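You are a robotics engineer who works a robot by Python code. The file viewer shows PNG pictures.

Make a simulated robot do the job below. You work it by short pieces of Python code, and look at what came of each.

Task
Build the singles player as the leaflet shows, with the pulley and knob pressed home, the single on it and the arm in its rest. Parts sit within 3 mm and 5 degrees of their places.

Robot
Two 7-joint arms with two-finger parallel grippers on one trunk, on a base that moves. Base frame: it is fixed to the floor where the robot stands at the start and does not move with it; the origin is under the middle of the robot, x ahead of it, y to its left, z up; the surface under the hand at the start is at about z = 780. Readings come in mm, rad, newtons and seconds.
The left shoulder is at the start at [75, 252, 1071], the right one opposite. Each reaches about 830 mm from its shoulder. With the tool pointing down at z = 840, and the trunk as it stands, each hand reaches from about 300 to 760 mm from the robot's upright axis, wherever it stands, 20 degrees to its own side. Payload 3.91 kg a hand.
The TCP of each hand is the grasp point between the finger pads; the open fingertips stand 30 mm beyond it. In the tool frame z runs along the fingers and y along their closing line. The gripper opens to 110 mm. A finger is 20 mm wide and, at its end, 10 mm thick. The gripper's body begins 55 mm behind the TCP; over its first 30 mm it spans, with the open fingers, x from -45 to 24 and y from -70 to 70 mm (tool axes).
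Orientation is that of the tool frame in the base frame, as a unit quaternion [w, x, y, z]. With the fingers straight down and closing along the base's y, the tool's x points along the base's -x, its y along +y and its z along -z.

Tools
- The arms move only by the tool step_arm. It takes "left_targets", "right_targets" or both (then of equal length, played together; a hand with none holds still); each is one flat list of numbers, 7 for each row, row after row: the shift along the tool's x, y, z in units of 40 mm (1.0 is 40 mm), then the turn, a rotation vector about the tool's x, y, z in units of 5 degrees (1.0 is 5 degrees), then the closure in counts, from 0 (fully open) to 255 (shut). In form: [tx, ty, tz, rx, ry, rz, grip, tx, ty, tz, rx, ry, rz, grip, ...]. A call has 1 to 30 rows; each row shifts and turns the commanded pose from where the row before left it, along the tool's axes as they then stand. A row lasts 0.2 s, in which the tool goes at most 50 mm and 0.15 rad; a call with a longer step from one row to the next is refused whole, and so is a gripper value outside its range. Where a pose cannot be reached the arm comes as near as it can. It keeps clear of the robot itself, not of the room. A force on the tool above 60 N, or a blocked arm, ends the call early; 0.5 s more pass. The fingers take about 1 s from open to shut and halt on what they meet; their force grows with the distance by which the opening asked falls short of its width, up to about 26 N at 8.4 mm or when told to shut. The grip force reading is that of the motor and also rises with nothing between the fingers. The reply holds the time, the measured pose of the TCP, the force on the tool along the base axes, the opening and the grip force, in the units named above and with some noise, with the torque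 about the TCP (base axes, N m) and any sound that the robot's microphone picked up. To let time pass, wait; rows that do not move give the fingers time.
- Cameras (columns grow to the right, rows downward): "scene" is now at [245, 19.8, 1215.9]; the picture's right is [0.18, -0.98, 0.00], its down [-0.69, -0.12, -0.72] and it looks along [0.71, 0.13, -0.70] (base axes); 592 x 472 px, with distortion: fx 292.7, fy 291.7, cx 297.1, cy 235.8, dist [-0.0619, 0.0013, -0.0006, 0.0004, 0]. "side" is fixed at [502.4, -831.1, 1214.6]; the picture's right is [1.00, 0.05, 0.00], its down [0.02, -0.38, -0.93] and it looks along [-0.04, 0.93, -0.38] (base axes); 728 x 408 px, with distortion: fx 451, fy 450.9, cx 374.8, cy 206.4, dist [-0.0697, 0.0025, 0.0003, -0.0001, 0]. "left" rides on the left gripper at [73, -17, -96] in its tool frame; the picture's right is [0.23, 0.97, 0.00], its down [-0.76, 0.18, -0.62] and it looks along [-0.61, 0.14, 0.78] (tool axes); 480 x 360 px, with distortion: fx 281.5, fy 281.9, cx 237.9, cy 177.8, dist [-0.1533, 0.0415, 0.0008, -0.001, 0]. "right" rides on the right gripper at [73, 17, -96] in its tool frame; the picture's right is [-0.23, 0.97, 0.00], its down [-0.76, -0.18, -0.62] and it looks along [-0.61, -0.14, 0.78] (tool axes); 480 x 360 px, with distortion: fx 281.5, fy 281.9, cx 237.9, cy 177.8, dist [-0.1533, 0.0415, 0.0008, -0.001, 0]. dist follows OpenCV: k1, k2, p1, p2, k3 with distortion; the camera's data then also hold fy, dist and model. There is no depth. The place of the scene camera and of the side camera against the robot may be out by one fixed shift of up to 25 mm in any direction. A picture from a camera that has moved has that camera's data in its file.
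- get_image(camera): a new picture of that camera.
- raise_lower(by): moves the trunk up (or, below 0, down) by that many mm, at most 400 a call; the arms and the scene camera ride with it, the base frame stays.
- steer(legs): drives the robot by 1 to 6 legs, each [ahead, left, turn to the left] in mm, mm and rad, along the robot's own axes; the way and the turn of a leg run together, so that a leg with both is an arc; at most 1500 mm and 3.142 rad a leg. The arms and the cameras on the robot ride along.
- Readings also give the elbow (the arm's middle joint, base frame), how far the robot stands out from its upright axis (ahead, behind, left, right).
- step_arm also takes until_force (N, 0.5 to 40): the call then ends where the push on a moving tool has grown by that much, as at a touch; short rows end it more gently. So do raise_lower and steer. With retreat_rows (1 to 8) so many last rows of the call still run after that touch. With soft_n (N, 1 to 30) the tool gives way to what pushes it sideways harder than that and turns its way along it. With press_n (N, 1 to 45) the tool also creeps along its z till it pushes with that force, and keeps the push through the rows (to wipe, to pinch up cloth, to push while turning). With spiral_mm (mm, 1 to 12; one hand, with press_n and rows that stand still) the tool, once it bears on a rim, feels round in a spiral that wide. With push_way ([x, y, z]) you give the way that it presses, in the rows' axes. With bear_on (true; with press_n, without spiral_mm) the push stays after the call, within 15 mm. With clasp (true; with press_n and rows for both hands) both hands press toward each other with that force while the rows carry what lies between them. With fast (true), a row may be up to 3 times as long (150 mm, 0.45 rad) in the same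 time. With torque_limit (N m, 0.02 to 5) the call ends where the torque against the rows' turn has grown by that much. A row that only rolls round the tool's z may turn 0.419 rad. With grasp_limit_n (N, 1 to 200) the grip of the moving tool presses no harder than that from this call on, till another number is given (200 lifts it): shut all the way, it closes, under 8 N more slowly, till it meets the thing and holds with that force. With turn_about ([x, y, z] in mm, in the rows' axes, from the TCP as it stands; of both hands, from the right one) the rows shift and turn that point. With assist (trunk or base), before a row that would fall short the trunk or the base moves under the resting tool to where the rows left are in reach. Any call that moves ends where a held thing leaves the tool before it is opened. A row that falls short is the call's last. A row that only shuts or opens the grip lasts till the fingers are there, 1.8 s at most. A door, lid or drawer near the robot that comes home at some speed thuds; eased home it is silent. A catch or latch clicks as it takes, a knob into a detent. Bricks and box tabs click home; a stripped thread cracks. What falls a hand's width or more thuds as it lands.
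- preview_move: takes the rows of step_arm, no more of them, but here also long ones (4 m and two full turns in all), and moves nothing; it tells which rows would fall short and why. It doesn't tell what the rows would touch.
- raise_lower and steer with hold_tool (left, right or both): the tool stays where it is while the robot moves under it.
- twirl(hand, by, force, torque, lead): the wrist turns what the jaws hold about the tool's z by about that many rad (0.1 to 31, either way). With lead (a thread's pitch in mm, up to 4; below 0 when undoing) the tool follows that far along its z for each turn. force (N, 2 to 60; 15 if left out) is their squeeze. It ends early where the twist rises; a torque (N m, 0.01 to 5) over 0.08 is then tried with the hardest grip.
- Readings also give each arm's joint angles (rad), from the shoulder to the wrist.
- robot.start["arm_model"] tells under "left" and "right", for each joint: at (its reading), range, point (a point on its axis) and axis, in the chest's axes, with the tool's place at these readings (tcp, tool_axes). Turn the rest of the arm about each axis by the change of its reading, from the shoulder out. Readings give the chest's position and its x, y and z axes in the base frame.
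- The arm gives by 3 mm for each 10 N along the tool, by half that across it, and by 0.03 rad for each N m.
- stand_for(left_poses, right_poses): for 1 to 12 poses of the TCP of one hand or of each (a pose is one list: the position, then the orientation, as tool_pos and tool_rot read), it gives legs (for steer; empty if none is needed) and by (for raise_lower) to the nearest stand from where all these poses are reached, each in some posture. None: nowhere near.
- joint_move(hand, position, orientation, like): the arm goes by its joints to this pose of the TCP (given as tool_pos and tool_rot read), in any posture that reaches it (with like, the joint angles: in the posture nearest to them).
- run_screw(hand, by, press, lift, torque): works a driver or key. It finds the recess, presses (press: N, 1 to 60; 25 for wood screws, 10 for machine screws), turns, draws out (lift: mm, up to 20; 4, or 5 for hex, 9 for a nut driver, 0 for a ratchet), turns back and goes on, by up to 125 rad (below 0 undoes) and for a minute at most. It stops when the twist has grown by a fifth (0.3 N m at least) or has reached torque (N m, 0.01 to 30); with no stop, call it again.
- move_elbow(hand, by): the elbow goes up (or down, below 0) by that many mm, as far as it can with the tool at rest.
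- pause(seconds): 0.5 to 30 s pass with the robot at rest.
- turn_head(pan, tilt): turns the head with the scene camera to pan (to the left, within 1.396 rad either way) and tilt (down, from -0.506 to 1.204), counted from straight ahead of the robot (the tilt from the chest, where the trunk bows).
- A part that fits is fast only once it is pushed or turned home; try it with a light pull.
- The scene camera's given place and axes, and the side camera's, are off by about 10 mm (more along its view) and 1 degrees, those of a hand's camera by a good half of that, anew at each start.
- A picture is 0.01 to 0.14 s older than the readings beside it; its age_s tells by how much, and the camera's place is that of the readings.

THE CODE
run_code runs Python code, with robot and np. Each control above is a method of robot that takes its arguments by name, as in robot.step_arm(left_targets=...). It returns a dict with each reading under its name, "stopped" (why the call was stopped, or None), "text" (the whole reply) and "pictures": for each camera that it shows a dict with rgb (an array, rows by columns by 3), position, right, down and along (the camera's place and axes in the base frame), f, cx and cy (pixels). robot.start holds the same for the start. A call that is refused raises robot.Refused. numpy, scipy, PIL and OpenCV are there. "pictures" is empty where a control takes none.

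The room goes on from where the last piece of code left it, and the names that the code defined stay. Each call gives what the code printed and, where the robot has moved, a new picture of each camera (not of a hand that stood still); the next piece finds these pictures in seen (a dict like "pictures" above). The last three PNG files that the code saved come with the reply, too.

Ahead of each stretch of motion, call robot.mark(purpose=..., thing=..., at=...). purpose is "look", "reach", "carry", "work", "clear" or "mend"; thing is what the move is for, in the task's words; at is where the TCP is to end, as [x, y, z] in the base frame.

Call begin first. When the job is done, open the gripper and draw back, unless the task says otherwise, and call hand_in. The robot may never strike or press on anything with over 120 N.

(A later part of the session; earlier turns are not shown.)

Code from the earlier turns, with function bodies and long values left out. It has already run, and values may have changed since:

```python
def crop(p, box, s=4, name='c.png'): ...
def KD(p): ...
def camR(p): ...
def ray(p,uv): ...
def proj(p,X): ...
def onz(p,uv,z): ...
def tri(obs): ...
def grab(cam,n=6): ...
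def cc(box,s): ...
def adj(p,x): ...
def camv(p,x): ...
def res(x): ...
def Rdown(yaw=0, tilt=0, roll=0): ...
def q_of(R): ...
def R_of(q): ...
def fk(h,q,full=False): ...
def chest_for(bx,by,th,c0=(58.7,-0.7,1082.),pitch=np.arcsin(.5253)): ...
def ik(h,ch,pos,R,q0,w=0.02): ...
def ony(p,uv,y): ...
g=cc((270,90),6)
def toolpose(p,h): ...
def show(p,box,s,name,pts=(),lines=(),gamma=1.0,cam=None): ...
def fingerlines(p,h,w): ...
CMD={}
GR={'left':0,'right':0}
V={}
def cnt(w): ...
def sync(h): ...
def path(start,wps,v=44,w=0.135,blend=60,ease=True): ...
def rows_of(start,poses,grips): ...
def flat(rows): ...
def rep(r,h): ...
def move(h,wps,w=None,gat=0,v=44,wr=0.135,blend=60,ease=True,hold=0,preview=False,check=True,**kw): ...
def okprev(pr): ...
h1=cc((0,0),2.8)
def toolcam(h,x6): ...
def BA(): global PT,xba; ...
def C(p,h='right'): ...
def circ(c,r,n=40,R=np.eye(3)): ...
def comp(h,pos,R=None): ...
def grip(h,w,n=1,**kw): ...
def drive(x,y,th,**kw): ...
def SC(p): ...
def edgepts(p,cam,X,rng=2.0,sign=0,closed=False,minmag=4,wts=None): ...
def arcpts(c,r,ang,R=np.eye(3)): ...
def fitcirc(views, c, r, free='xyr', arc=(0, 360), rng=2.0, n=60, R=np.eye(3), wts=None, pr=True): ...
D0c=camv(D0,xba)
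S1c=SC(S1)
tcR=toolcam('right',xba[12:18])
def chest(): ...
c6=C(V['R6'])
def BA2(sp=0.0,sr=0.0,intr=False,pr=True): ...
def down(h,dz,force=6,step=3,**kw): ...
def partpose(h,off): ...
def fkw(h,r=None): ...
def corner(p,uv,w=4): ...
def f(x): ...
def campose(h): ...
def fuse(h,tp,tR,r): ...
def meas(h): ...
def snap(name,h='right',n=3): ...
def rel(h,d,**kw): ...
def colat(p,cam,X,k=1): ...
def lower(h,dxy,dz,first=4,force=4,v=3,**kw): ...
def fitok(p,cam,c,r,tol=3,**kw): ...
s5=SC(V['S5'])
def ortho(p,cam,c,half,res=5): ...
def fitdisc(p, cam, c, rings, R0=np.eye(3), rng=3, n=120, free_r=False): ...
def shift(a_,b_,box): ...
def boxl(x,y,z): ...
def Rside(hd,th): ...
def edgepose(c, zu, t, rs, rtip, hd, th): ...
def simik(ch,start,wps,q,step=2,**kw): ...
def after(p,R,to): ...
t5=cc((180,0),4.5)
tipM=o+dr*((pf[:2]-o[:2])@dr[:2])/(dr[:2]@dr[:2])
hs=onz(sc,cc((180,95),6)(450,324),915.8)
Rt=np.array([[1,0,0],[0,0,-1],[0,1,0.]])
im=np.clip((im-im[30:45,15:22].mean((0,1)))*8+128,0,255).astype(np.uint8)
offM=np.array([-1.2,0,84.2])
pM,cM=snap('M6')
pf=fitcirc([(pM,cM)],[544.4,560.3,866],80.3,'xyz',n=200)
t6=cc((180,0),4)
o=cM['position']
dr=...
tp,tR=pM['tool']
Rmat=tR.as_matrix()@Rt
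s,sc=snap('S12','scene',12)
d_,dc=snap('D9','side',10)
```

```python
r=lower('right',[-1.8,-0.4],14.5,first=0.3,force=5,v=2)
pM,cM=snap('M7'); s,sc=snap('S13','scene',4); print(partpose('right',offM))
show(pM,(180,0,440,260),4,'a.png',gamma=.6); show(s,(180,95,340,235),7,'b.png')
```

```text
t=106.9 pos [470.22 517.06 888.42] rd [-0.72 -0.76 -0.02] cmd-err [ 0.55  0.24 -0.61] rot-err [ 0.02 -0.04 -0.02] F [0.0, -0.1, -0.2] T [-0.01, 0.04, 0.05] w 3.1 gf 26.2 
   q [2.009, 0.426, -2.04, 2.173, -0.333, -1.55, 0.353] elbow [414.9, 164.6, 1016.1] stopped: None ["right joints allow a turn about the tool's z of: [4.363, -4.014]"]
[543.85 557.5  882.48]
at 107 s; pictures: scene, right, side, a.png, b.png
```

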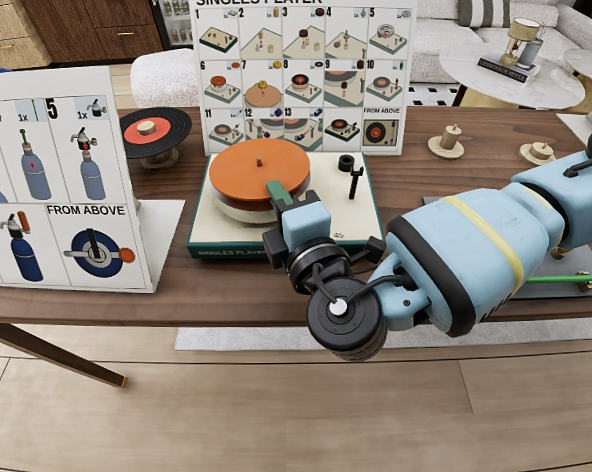

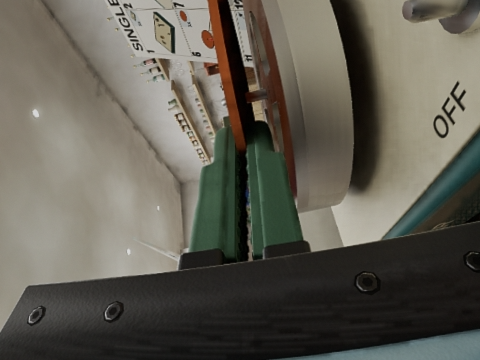

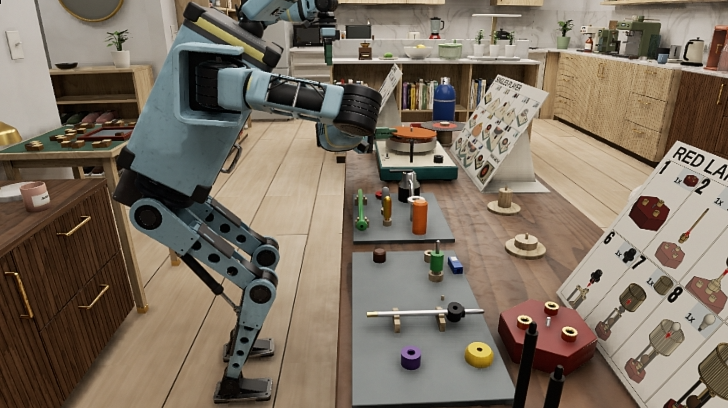

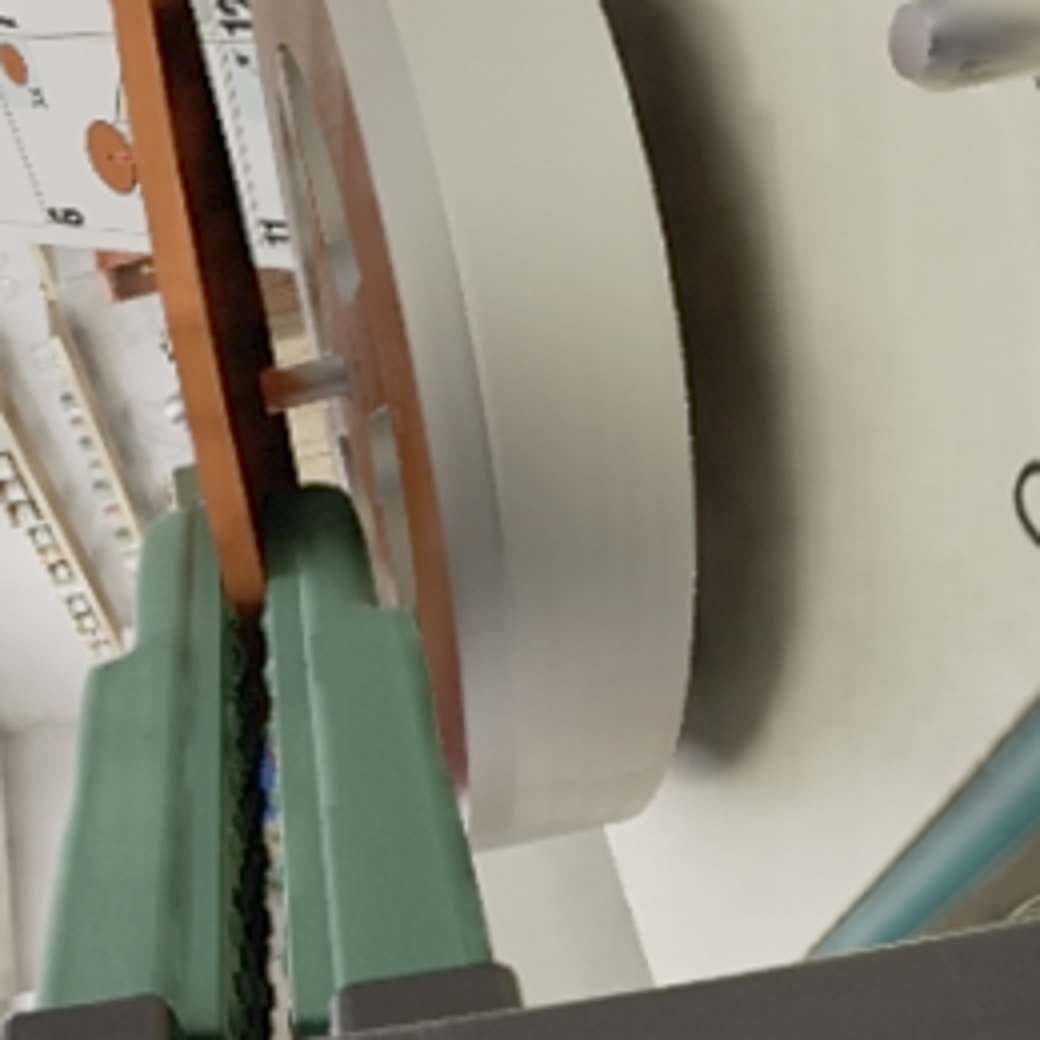

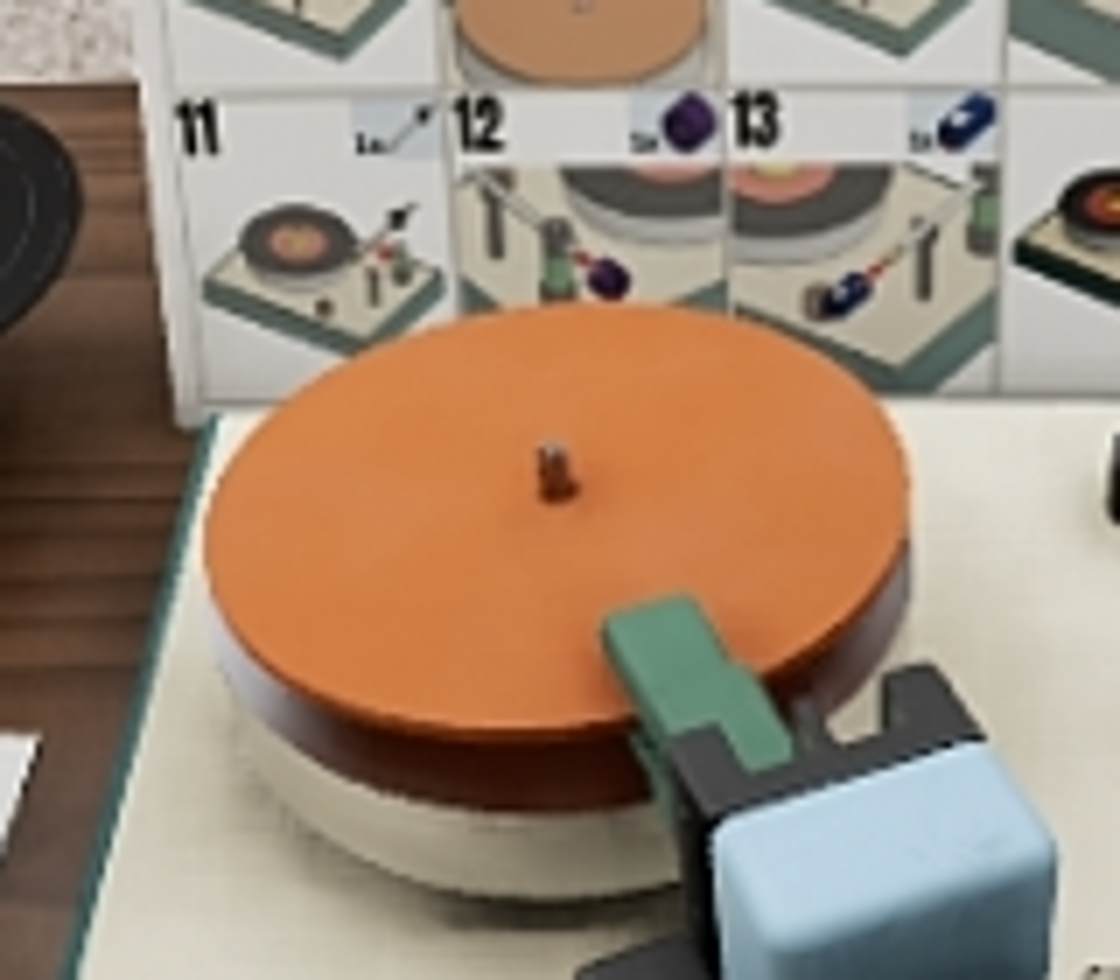

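```python
print('rods',[onz(C(V['R1']),h1(*uv),800) for uv in ((220,680),(162,720),(112,755))])
def steps(h,seq,**kw):
    # seq: list of (offset from the present command, opening)
    p,Rc=CMD[h]; poses=[(p+np.array(d_,float),Rc) for d_,_ in seq]; g=[cnt(w_) for _,w_ in seq]
    r=robot.step_arm(**{h+'_targets':flat(rows_of(CMD[h],poses,g))},**kw); CMD[h]=poses[-1]; GR[h]=g[-1]; rep(r,h)
    if r['stopped']: sync(h)
    return r
fw=np.array([np.cos(np.radians(28)),np.sin(np.radians(28)),0]); up=np.array([0,0,1.])
robot.mark(purpose='clear',thing='mat',at=[430,496,890])
r=steps('right',[(3*up,0),(4*up,14),(4*up,14)]+[(-d_*fw+z_*up,14) for d_,z_ in ((4,4),(9,3),(15,1.5),(21,1),(27,1),(35,1),(44,2))])
s,sc=snap('S14','scene',4); show(s,(180,95,340,235),7,'b.png')
pM,cM=snap('M8'); show(pM,(180,0,440,260),4,'a.png',gamma=.6)
```

```text
rods [array([ 633.21, -473.83,  800.  ]), array([ 639.72, -533.35,  800.  ]), array([ 646.56, -593.83,  800.  ])]
t=109.2 pos [432.78 496.49 892.5 ] rd [-0.68  0.81  1.1 ] cmd-err [1.96 0.33 1.47] rot-err [ 0.07  0.05 -0.03] F [-0.4, 0.2, 0.0] T [0.01, 0.01, -0.02] w 14.4 gf 0.0 
   q [1.995, 0.445, -2.072, 2.309, -0.374, -1.672, 0.326] elbow [410.3, 158.1, 1013.7] stopped: None ["right joints allow a turn about the tool's z of: [4.363, -4.014]"]
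at 109 s; pictures: scene, right, side, b.png, a.png
```

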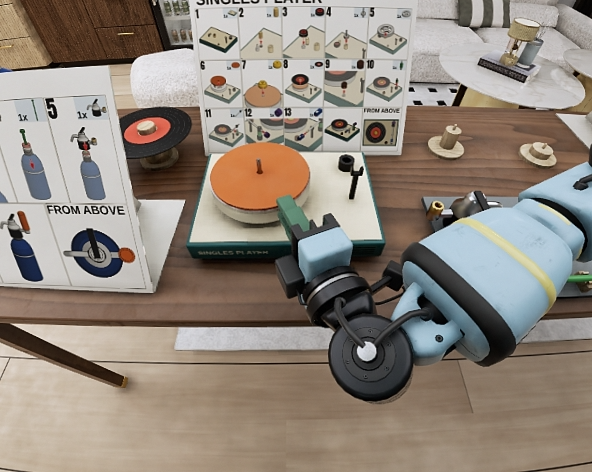

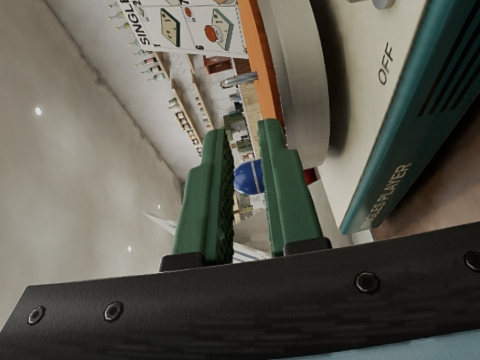

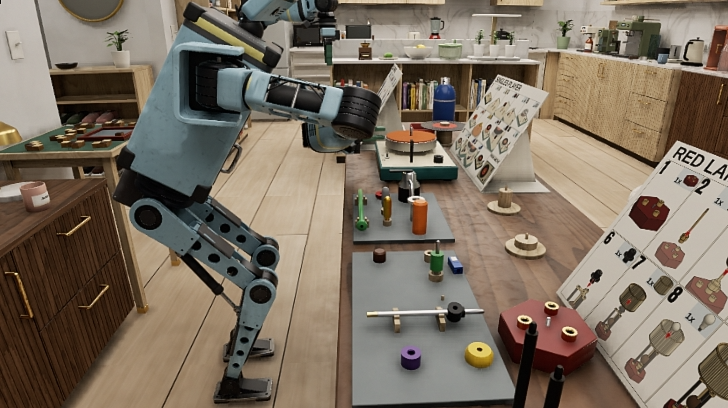

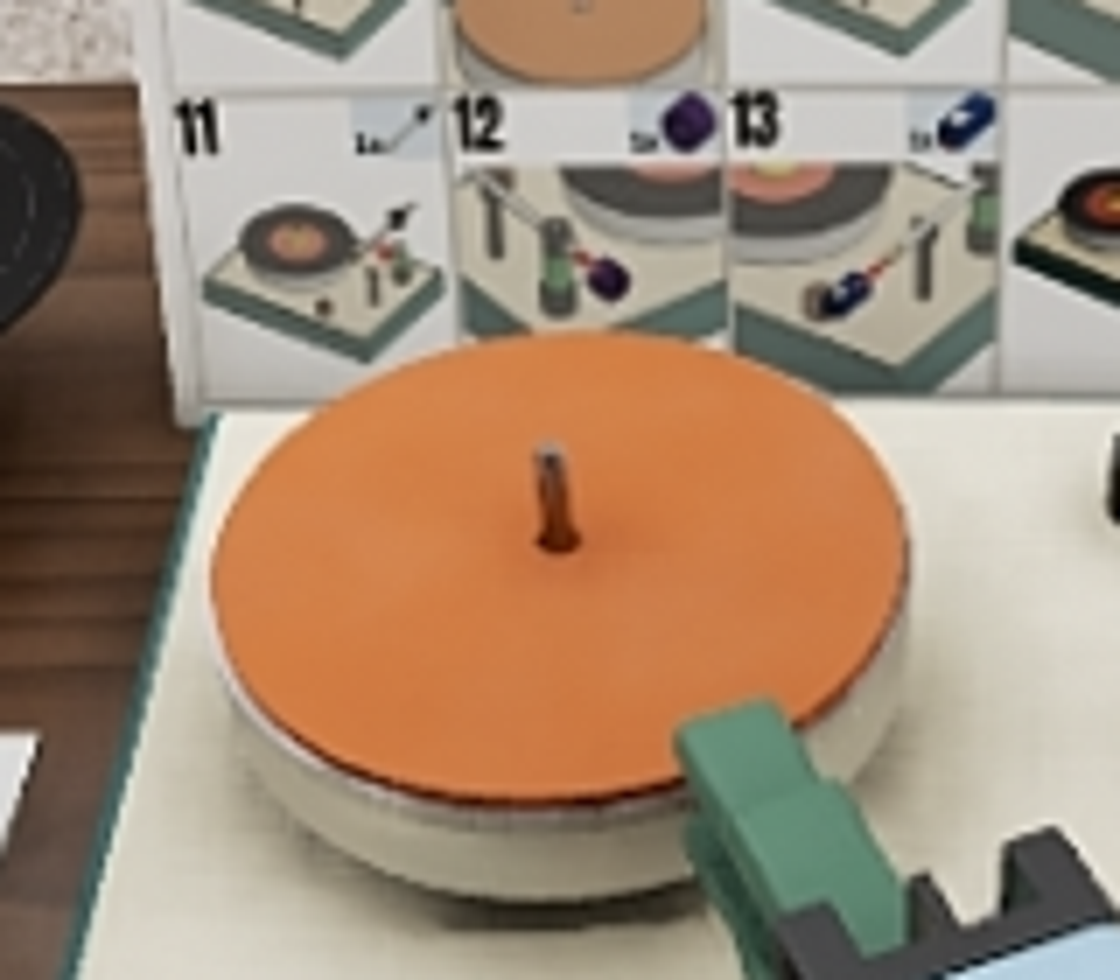

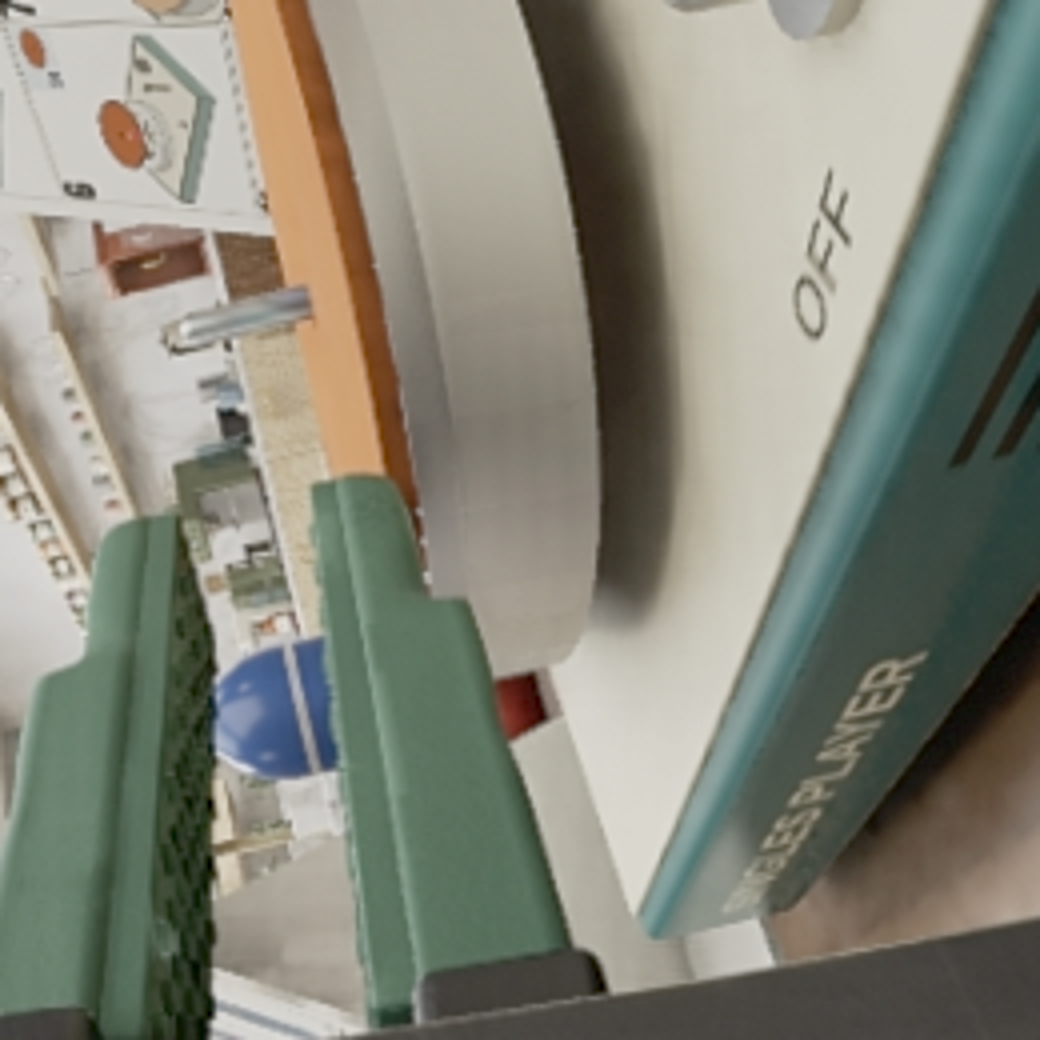

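```python
print('rod top',ony(D0c,(532.5,323),-474))
SCs=(107,325,.388)
robot.mark(purpose='reach',thing='yellow adapter',at=[616,-356,823])
p=CMD['right'][0]
r=move('right',[(p+[3,-6,75],None),([455,370,990],Rdown(0,25,-25))],w=56,gat=3,blend=35)
r=drive(*SCs)
r=move('right',[([635,100,985],Rdown(-20)),([616,-335,960],Rdown(-50)),([616,-356,862],None)],blend=[100,55])
pY,cY=snap('Y1')
yh=fitcirc([(pY,cY)],[615.7,-355.7,807],4,'xyr',rng=3)
show(pY,(170,40,320,170),7,'a.png',cam=cY,lines=[circ(yh[:3],yh[3]),circ(yh[:3],15.5),circ(yh[:3]-[0,0,16],18.5)])
```

```text
rod top [ 635.19 -474.    936.17]
t=113.1 pos [456.01 371.01 988.  ] rd [-0.61  0.09  1.1 ] cmd-err [ 1.01  1.01 -2.  ] rot-err [ 0.07 -0.27  0.1 ] F [-0.6, -0.2, 0.2] T [-0.02, -0.05, 0.01] w 56.6 gf 0.1 
   q [2.218, 0.738, -1.361, 2.203, 1.34, -1.787, 1.182] elbow [387.8, 66.9, 1097.1] stopped: None ["right joints allow a turn about the tool's z of: [1.745, -4.189]"]
base [108.9, 325.1, 0.401] None L [ 287.85  871.18 1084.78]
t=115.2 pos [608.75 347.53 988.77] rd [-0.35  0.07  0.03] cmd-err [0. 0. 0.] rot-err [0. 0. 0.] F [0.3, 0.0, -0.5] T [-0.03, 0.0, 0.0] w 56.6 gf 0.1 
   q [2.218, 0.737, -1.36, 2.203, 1.34, -1.789, 1.182] elbow [596.2, 36.9, 1100.0] stopped: None []
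t=120.1 pos [ 615.8  -356.62  860.74] rd [-0.9   0.32 -0.14] cmd-err [-0.2  -0.62 -1.26] rot-err [ 0.09  0.03 -0.  ] F [0.5, -0.4, 0.4] T [0.03, -0.01, 0.01] w 56.6 gf 0.0 
   q [2.04, 1.834, -1.592, 1.025, 1.646, -1.494, 0.457] elbow [348.0, -207.0, 1074.9] stopped: None ["right joints allow a turn about the tool's z of: [2.443, -3.316]"]
circle [ 615.11 -357.13  807.      3.78] n 60 med 0.1
at 120 s; pictures: scene, right, left, side, a.png
```

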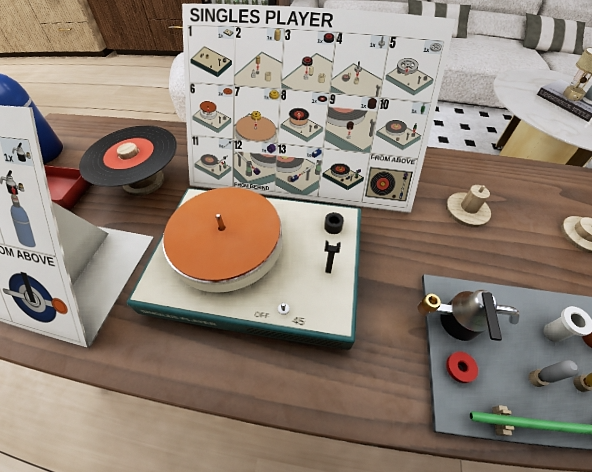

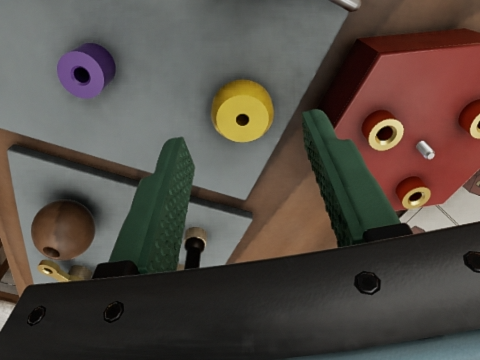

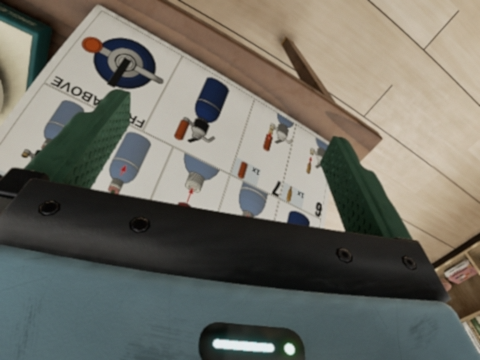

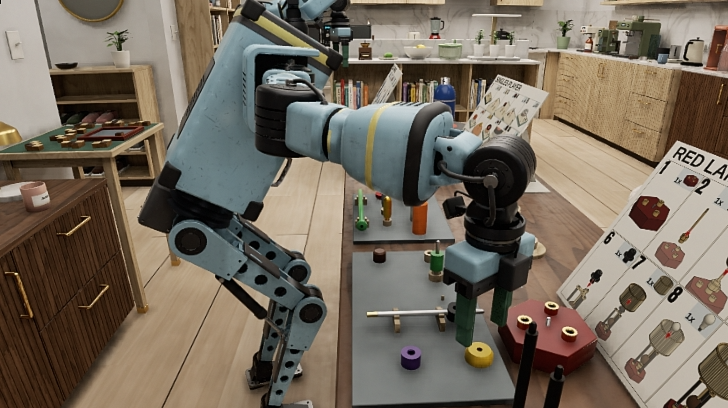

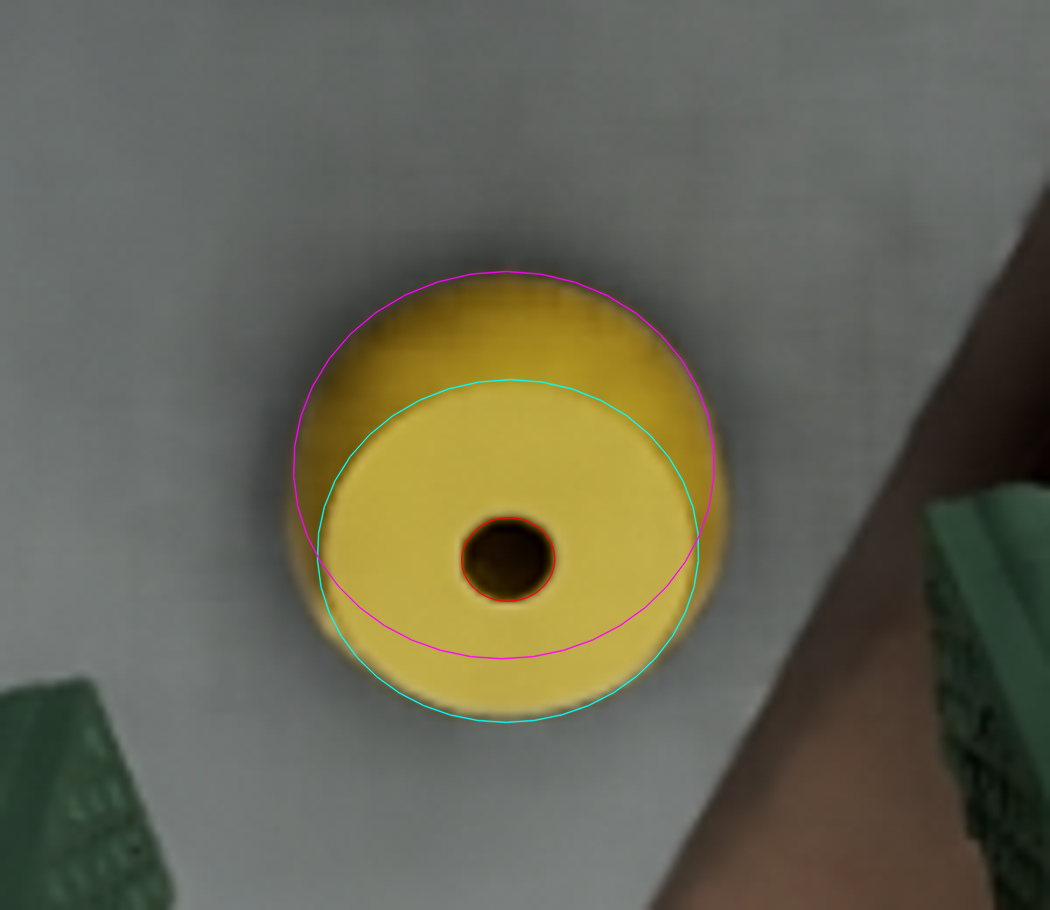

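```python
yt=fitcirc([(pY,cY)],yh[:3],15,'xyr',rng=1.5)
r=move('right',[comp('right',[615.3,-357.0,822.5],Rdown(-50))],v=14,w=50)
pY2,cY2=snap('Y2'); z,ok=fitok(pY2,cY2,yh[:3],3.78)
yy=fitcirc([(pY,cY),(pY2,cY2)],yt[:3],yt[3],'xyzr',rng=2.5)
if ok:
    r=grip('right',0); pY3,cY3=snap('Y3')
    zt=fitcirc([(pY3,tcR)],[0,0,pY3['tool'][0][2]-806.5],3.78,'xy',rng=4)
    zt2=fitcirc([(pY3,tcR)],zt[:3],yt[3],'xyz',rng=2)
    if 33<r['right_width']<39:
        robot.mark(purpose='carry',thing='yellow adapter',at=[544,560,904])
        p=CMD['right'][0]
        r=move('right',[(p+[0,5,130],None),([635,130,975],Rdown(-20)),([605,430,985],Rdown(5)),([544,560,968],Rdown(15))],blend=[55,100,80])
        pY4,cY4=snap('Y4')
        mf=fitcirc([(pY4,cY4)],[544,559.5,870.5],77.5,'xyz',n=160,rng=3)
        show(pY4,(170,30,320,190),6,'a.png',cam=cY4,pts=[[544,560,896.5],[544,560,870.5]])
```

```text
circle [ 615.14 -357.11  807.     14.94] n 58 med 0.1
t=121.3 pos [ 614.7  -356.7   821.92] rd [-0.6  -0.9   0.88] cmd-err [-0.79 -0.31 -1.84] rot-err [ 0.17  0.08 -0.02] F [-0.1, -0.1, 0.1] T [0.0, 0.03, 0.0] w 50.4 gf 0.1 
   q [2.107, 1.822, -1.77, 1.011, 1.693, -1.391, 0.447] elbow [350.0, -201.1, 1064.4] stopped: None ["right joints allow a turn about the tool's z of: [2.443, -3.316]"]
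circle [ 615.41 -356.12  807.      3.78] n 60 med 0.1
circle [ 616.52 -358.11  803.84   15.25] n 114 med 0.2
t=122.1 pos [ 614.8  -356.73  822.05] rd [-0.6  -0.87  0.85] cmd-err [-0.7  -0.35 -1.71] rot-err [ 0.2   0.06 -0.02] F [0.3, 0.4, -0.2] T [-0.03, 0.03, -0.03] w 35.8 gf 26.1 
   q [2.105, 1.822, -1.768, 1.011, 1.693, -1.391, 0.447] elbow [350.0, -201.1, 1064.4] stopped: None ["right joints allow a turn about the tool's z of: [2.443, -3.316]"]
circle [-0.4   0.08 15.55  3.78] n 60 med 0.1
circle [-0.69  0.03 15.94 14.94] n 59 med 0.1
t=127.8 pos [546.   561.86 961.86] rd [-0.4  -0.46 -0.26] cmd-err [ 2.    1.86 -6.14] rot-err [-0.08  0.31 -0.23] F [0.0, -0.6, -0.2] T [-0.01, 0.0, 0.02] w 35.8 gf 26.0 
   q [2.213, 0.061, -1.442, 1.421, 1.646, -1.717, 1.511] elbow [576.9, 256.8, 1107.8] stopped: None ["right joints allow a turn about the tool's z of: [1.396, -4.363]"]
circle [543.83 560.12 871.82  77.5 ] n 100 med 0.1
at 128 s; pictures: scene, right, side, a.png
```

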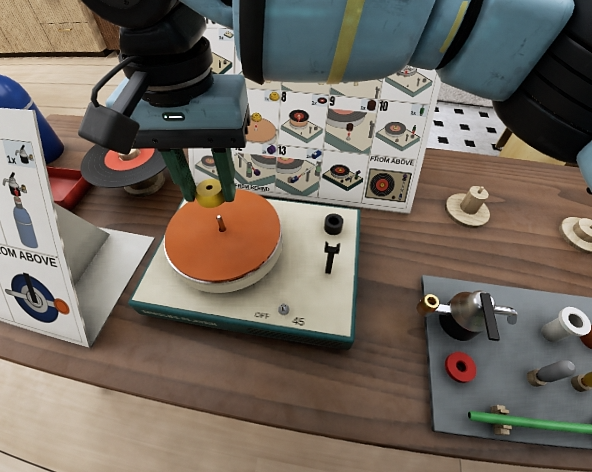

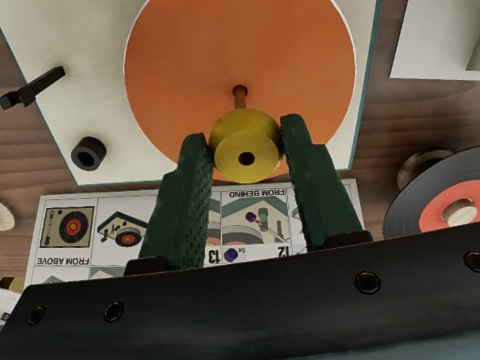

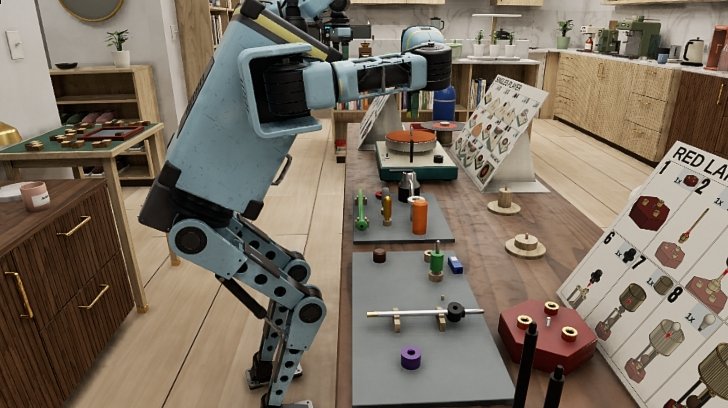

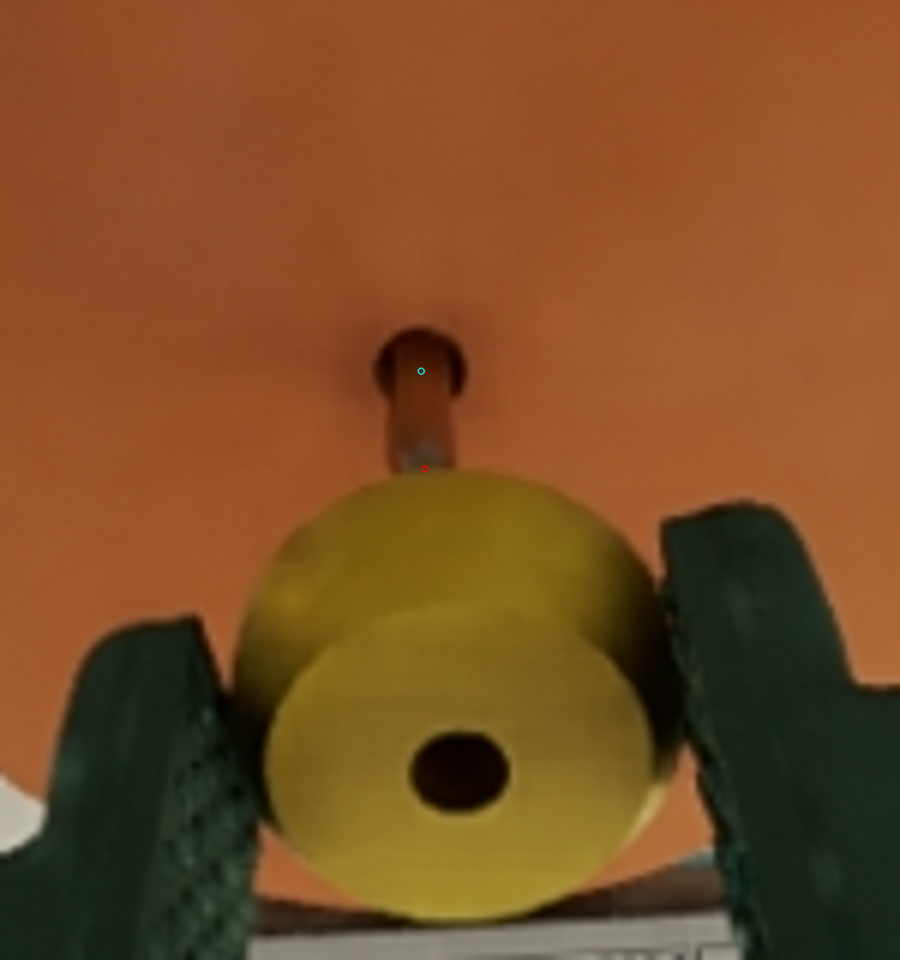

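```python
offY=np.array([-.6,0.05,32]); tipY=onz(cY4,cc((170,30),6)(423,468),897.0); m0=fitcirc([(pY4,cY4)],[544,559.5,871],77.5,'xyr',n=160,rng=3); print(tipY)
cur=partpose('right',offY)
r=rel('right',np.r_[tipY[:2]-cur[:2],902.5-cur[2]],v=10)
pY5,cY5=snap('Y5'); m1=fitcirc([(pY5,cY5)],[544,559.5,871],77.5,'xyr',n=160,rng=3)
cur=partpose('right',offY); dxy=tipY[:2]+m1[:2]-m0[:2]-cur[:2]; print(cur,dxy)
r=lower('right',dxy*.9,36,first=2,force=7,v=3)
pY6,cY6=snap('Y6'); show(pY6,(170,70,320,200),6,'a.png',gamma=.8)
```

```text
circle [544.16 560.14 871.    77.85] n 100 med 0.1
[543.75 559.85 897.  ]
t=129.3 pos [543.14 559.35 938.  ] rd [ 0.46 -0.25  0.7 ] cmd-err [ 1.78  1.52 -2.63] rot-err [-0.06  0.27 -0.26] F [0.4, 0.1, -0.9] T [0.01, 0.0, -0.01] w 35.8 gf 26.0 
   q [2.173, 0.073, -1.463, 1.459, 1.613, -1.688, 1.531] elbow [581.0, 254.4, 1091.8] stopped: None ["right joints allow a turn about the tool's z of: [1.396, -4.538]"]
circle [544.03 560.2  871.    77.87] n 108 med 0.1
[543.55 559.52 906.  ] [0.07 0.39]
t=132.6 pos [543.49 558.18 903.8 ] rd [ 0.61  0.82 -0.  ] cmd-err [ 2.07 -0.01 -0.84] rot-err [-0.08  0.29 -0.23] F [0.3, 0.4, 0.7] T [0.0, 0.02, 0.03] w 35.8 gf 25.8 
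   q [2.135, 0.082, -1.515, 1.475, 1.58, -1.627, 1.532] elbow [578.8, 252.3, 1074.6] stopped: None ["right joints allow a turn about the tool's z of: [1.396, -4.538]"]
at 133 s; pictures: scene, right, side, a.png
```

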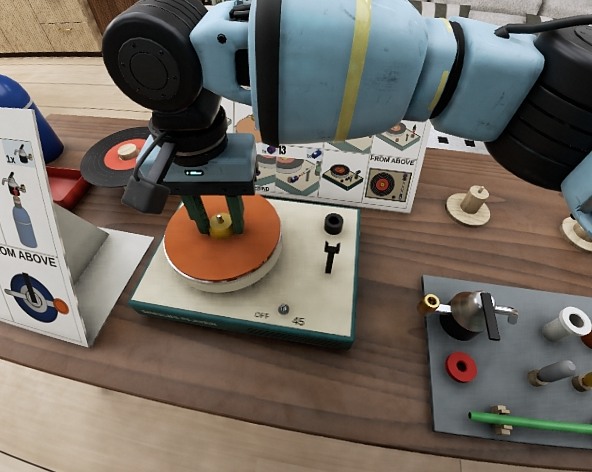

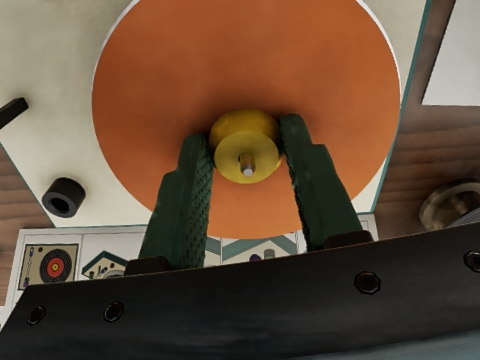

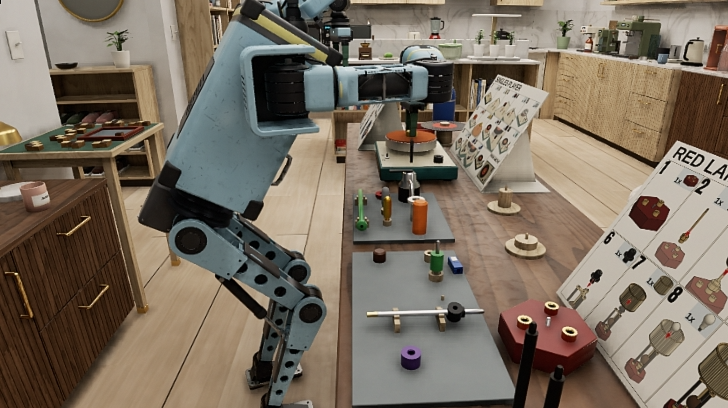

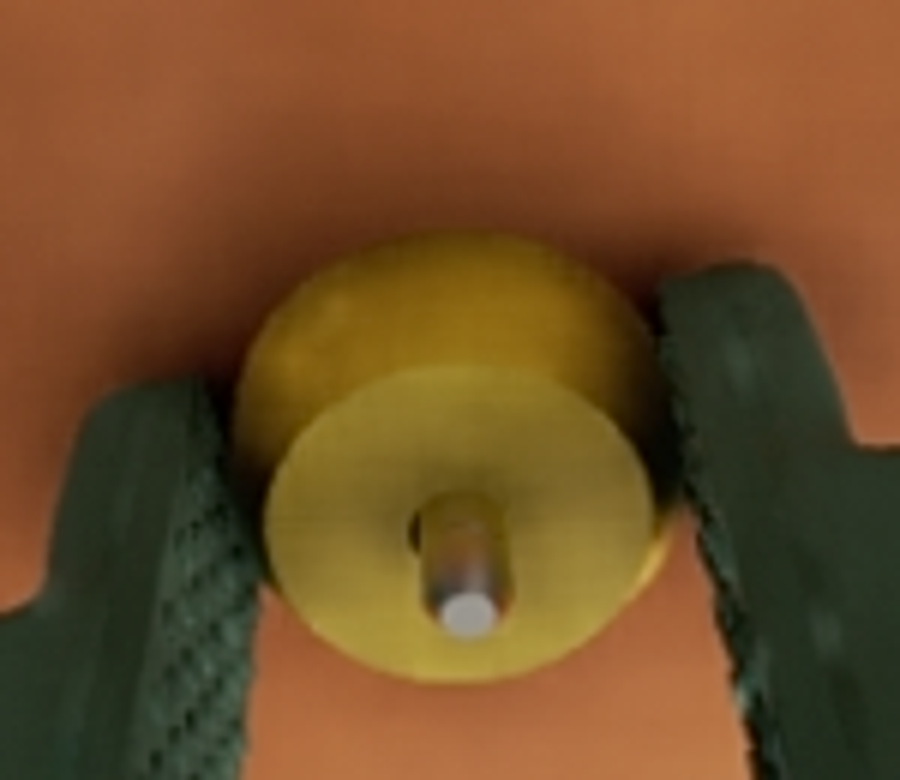

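```python
robot.mark(purpose='clear',thing='yellow adapter',at=[544,559,975])
r=grip('right',52)
vs=[(V[n_],C(V[n_])) for n_ in ('R6','T4','Y4','Y5','M5')]
sl=fitcirc(vs,[664,801,859],44.5,'xyzr',rng=4,n=120)
sg=fitcirc(vs,sl[:3],87,'xyr',rng=4,n=160)
for v_ in vs: fitcirc([v_],sl[:3],sl[3],'xy',rng=3,n=120)
show(V['M5'],(255,55,325,190),8,'a.png',cam=C(V['M5']),lines=[circ(sl[:3],sl[3]),circ(sg[:3],sg[3])])
LBL=onz(c6,h1(993,527),785); LBR=onz(c6,h1(181,588),785); LTR,_=tri([(s5,(462,5)),(D0c,(547.5,92.5)),(S1c,g(1230,268))]); print(LBL,LBR,LTR,_)
ln=np.cross(LBL-LBR,LTR-LBR); ln/=np.linalg.norm(ln); ln*=-np.sign(ln[0]); print(ln)
def gpts(w):
    B=[((-23,23),(-59,59),(-55,-110)),((-45,-23),(-26,26),(-58,-110)),((55,92),(0,36),(-85,-128)),((-34,34),(-34,34),(-110,-150)),((-48,48),(-48,48),(-150,-235))]
    for s_ in (-1,1): B+=[((-10,10),(s_*w/2,s_*(w/2+10)),(30,8)),((-10,10),(s_*w/2,s_*(w/2+16)),(8,-55))]
    return np.vstack([np.array(np.meshgrid(*[np.linspace(*a_,7) for a_ in b_])).reshape(3,-1).T for b_ in B])
def dcyl(X,c,r_,zt):
    a_=np.linalg.norm(X[:,:2]-c,axis=1)-r_; b_=X[:,2]-zt
    return np.where((a_>0)&(b_>0),np.hypot(a_,b_),np.maximum(a_,b_)).min()
CYL={'platter':((544,559.5),81,872),'adapter':((544,559.5),18,898),'socket':((622,417),15,845),'rest':((545,408),13,887)}
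def clear(pos,R,w,cyl=None):
    X=np.array(pos)+R.apply(gpts(w)); o={n:round(dcyl(X,np.array(c_),r_,z_),1) for n,(c_,r_,z_) in (cyl or CYL).items()}
    mk=(X[:,1]>280)&(X[:,1]<760); o['leaf']=round(((X[mk]-LBR)@ln).min(),1) if mk.any() else None; o['zmin']=round(X[:,2].min(),1); return {k:(None if v is None else float(v)) for k,v in o.items()}
for hd,th in ((80,19),(82,20),(78,21)):
    Ps,Rs_=edgepose(sg[:2],sg[2]-2,2,29,63,hd,th); print(hd,th,Ps,clear(Ps,Rs_,90),clear(Ps-Rs_.apply([0,0,34]),Rs_,90))
```

```text
t=133.1 pos [543.72 558.2  903.77] rd [0.48 0.8  0.03] cmd-err [ 2.3   0.01 -0.87] rot-err [-0.08  0.29 -0.27] F [-0.7, -0.1, 0.5] T [-0.01, 0.02, -0.01] w 52.0 gf 0.0 
   q [2.135, 0.082, -1.515, 1.473, 1.58, -1.627, 1.532] elbow [578.8, 252.3, 1074.6] stopped: None ["right joints allow a turn about the tool's z of: [1.396, -4.538]"]
circle [669.95 806.98 854.81  42.87] n 232 med 0.23
circle [670.15 806.06 854.81  84.94] n 237 med 0.48
circle [668.98 807.23 854.81  42.87] n 60 med 0.21
circle [668.06 803.32 854.81  42.87] n 68 med 0.32
circle [670.21 806.94 854.81  42.87] n 54 med 0.2
circle [669.99 807.11 854.81  42.87] n 26 med 0.02
circle [656.41 812.5  854.81  42.87] n 86 med 0.44
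[684.57 712.64 785.  ] [724.1  294.36 785.  ] [ 867.26  303.51 1056.14] [array([-2.2, 10.6]), array([ 1.2, -3.2]), array([ 0.6, -2.7])]
[-0.88 -0.08  0.47]
80 19 [655.21 721.34 893.48] {'platter': 1.5, 'adapter': 16.7, 'socket': 95.5, 'rest': 85.8, 'leaf': 16.1, 'zmin': 831.7} {'platter': 1.5, 'adapter': 19.9, 'socket': 92.6, 'rest': 66.3, 'leaf': 28.8, 'zmin': 842.8}
82 20 [658.28 721.59 895.48] {'platter': 7.4, 'adapter': 26.4, 'socket': 101.7, 'rest': 89.8, 'leaf': 11.6, 'zmin': 833.5} {'platter': 8.0, 'adapter': 30.6, 'socket': 99.4, 'rest': 73.1, 'leaf': 23.6, 'zmin': 845.2}
78 21 [652.57 723.37 897.47] {'platter': 7.0, 'adapter': 16.3, 'socket': 106.8, 'rest': 95.6, 'leaf': 25.2, 'zmin': 835.4} {'platter': 7.2, 'adapter': 21.7, 'socket': 105.3, 'rest': 79.7, 'leaf': 39.2, 'zmin': 847.6}
at 133 s; pictures: scene, right, side, a.png
```

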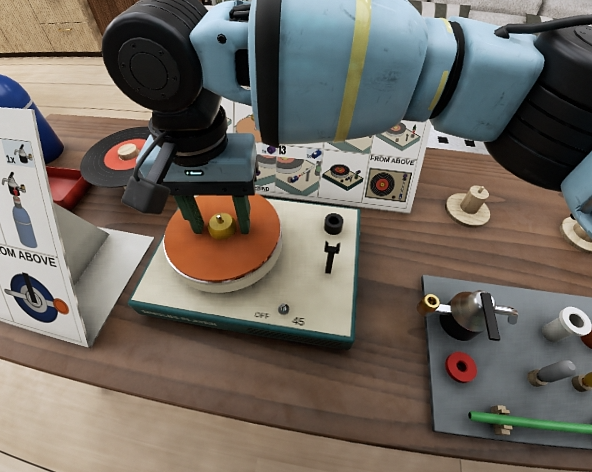

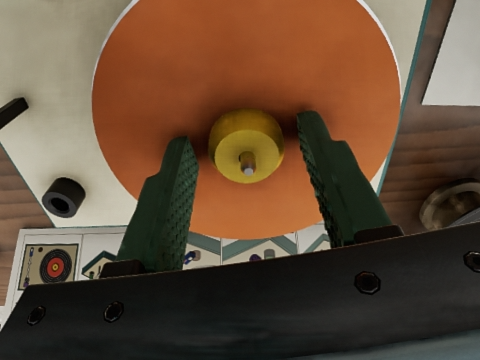

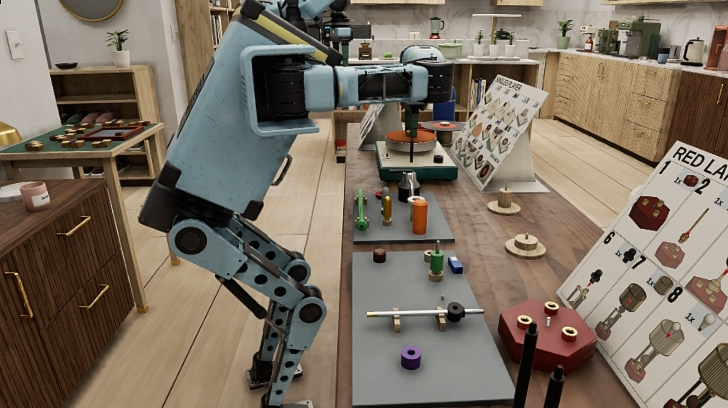

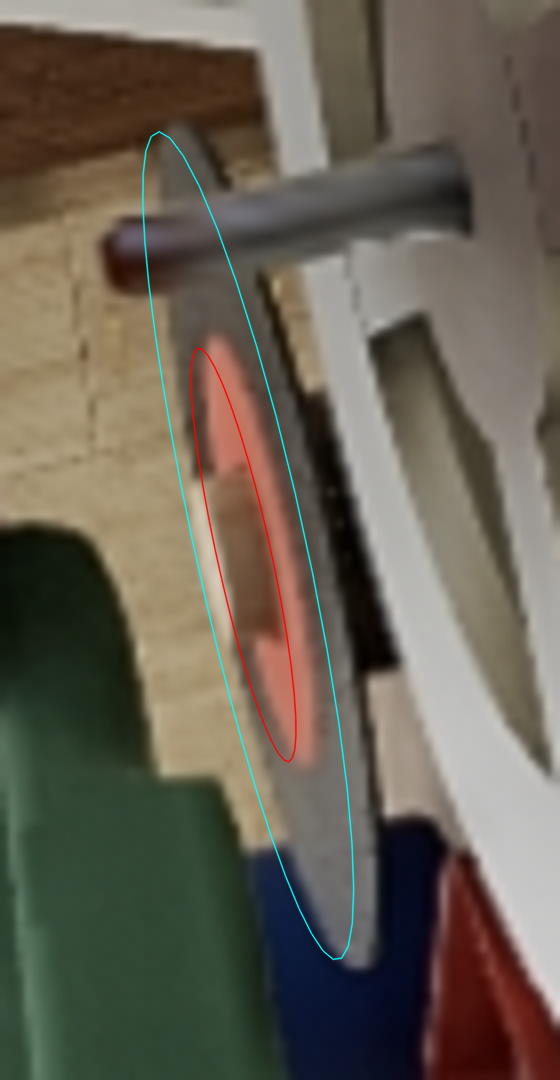

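```python
sl=fitcirc([vs[0],vs[2],vs[4]],[672,811,851.5],44,'xyzr',rng=2.5,n=120)
sg=fitcirc([vs[0],vs[2],vs[4]],sl[:3],87,'xyzr',rng=2.5,n=160)
Ps,Rs_=edgepose(sl[:2],sl[2]-2,2,29,63,78,23); print(Ps,clear(Ps,Rs_,100),clear(Ps-Rs_.apply([0,0,34]),Rs_,100))
Phov=Ps-Rs_.apply([0,0,60])+[0,0,30]
p=CMD['right'][0]
WP=[(p+[0,0,70],None),([600,595,985],Rdown(50,40,-50)),(Phov,Rs_)]
for pp,RR in path(CMD['right'],WP,blend=[30,50])[::2]:
    X=pp+RR.apply(gpts(100)); mk=X[:,0]<560; print(pp,clear(pp,RR,100),round(X[mk,1].max()) if mk.any() else None)
pr=move('right',WP+[(Ps,None)],preview=True,blend=30)
robot.mark(purpose='reach',thing='single',at=[float(v) for v in Ps])
r=move('right',WP,w=100,gat=4,blend=[30,50])
pG,cG=snap('G1')
show(pG,(100,0,480,290),3.4,'a.png',cam=cG,lines=[circ(sl[:3],sl[3]),circ(sg[:3],sg[3])],gamma=.8)
```

```text
circle [675.66 815.17 850.07  45.93] n 215 med 0.1
circle [676.15 815.79 849.56  89.68] n 238 med 0.2
[658.42 734.07 896.66] {'platter': 14.9, 'adapter': 26.6, 'socket': 120.2, 'rest': 110.6, 'leaf': 20.3, 'zmin': 829.7} {'platter': 15.1, 'adapter': 28.3, 'socket': 117.9, 'rest': 94.8, 'leaf': 34.7, 'zmin': 843.0}
[541.42 558.18 922.07] {'platter': 20.1, 'adapter': 31.4, 'socket': 99.0, 'rest': 75.9, 'leaf': 171.3, 'zmin': 892.1} 625
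[549.52 563.28 970.47] {'platter': 67.6, 'adapter': 52.3, 'socket': 130.0, 'rest': 99.7, 'leaf': 181.5, 'zmin': 939.6} 629
[555.98 567.34 975.51] {'platter': 69.4, 'adapter': 53.9, 'socket': 134.8, 'rest': 116.4, 'leaf': 165.9, 'zmin': 941.4} 628
[564.33 572.58 978.63] {'platter': 68.3, 'adapter': 51.7, 'socket': 145.6, 'rest': 139.7, 'leaf': 151.1, 'zmin': 940.3} 626
[573.98 578.73 980.33] {'platter': 65.2, 'adapter': 48.1, 'socket': 163.2, 'rest': 157.3, 'leaf': 138.5, 'zmin': 937.2} 624
[583.4  585.9  981.03] {'platter': 60.7, 'adapter': 44.1, 'socket': 185.1, 'rest': 141.8, 'leaf': 130.0, 'zmin': 932.7} 623
[592.46 594.32 980.51] {'platter': 55.1, 'adapter': 39.7, 'socket': 176.9, 'rest': 123.7, 'leaf': 121.4, 'zmin': 927.1} 622
[602.37 605.47 978.43] {'platter': 47.9, 'adapter': 39.9, 'socket': 154.6, 'rest': 115.6, 'leaf': 115.2, 'zmin': 919.9} 623
[614.17 621.84 973.56] {'platter': 38.1, 'adapter': 41.8, 'socket': 140.2, 'rest': 122.9, 'leaf': 110.6, 'zmin': 910.1} 616
[625.24 640.73 966.24] {'platter': 35.1, 'adapter': 45.6, 'socket': 141.6, 'rest': 132.5, 'leaf': 108.9, 'zmin': 899.6} 618
[636.09 660.39 958.17] {'platter': 36.3, 'adapter': 49.4, 'socket': 149.2, 'rest': 130.9, 'leaf': 94.5, 'zmin': 890.4} 592
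[645.13 676.77 951.45] {'platter': 37.9, 'adapter': 52.6, 'socket': 146.1, 'rest': 121.1, 'leaf': 65.3, 'zmin': 884.2} 524
26 rows; every row is in reach
t=139.0 pos [646.12 679.15 948.01] rd [1.68 0.25 0.39] cmd-err [-0.82 -0.89 -2.09] rot-err [ 0.   -0.02  0.04] F [1.0, 0.5, 0.9] T [0.02, 0.02, 0.04] w 100.0 gf 0.0 
   q [2.234, 0.215, -1.857, 1.473, 0.721, -0.288, -0.503] elbow [595.1, 207.6, 1096.9] stopped: None ["right joints allow a turn about the tool's z of: [4.887, -4.712]"]
at 139 s; pictures: scene, right, side, a.png
```

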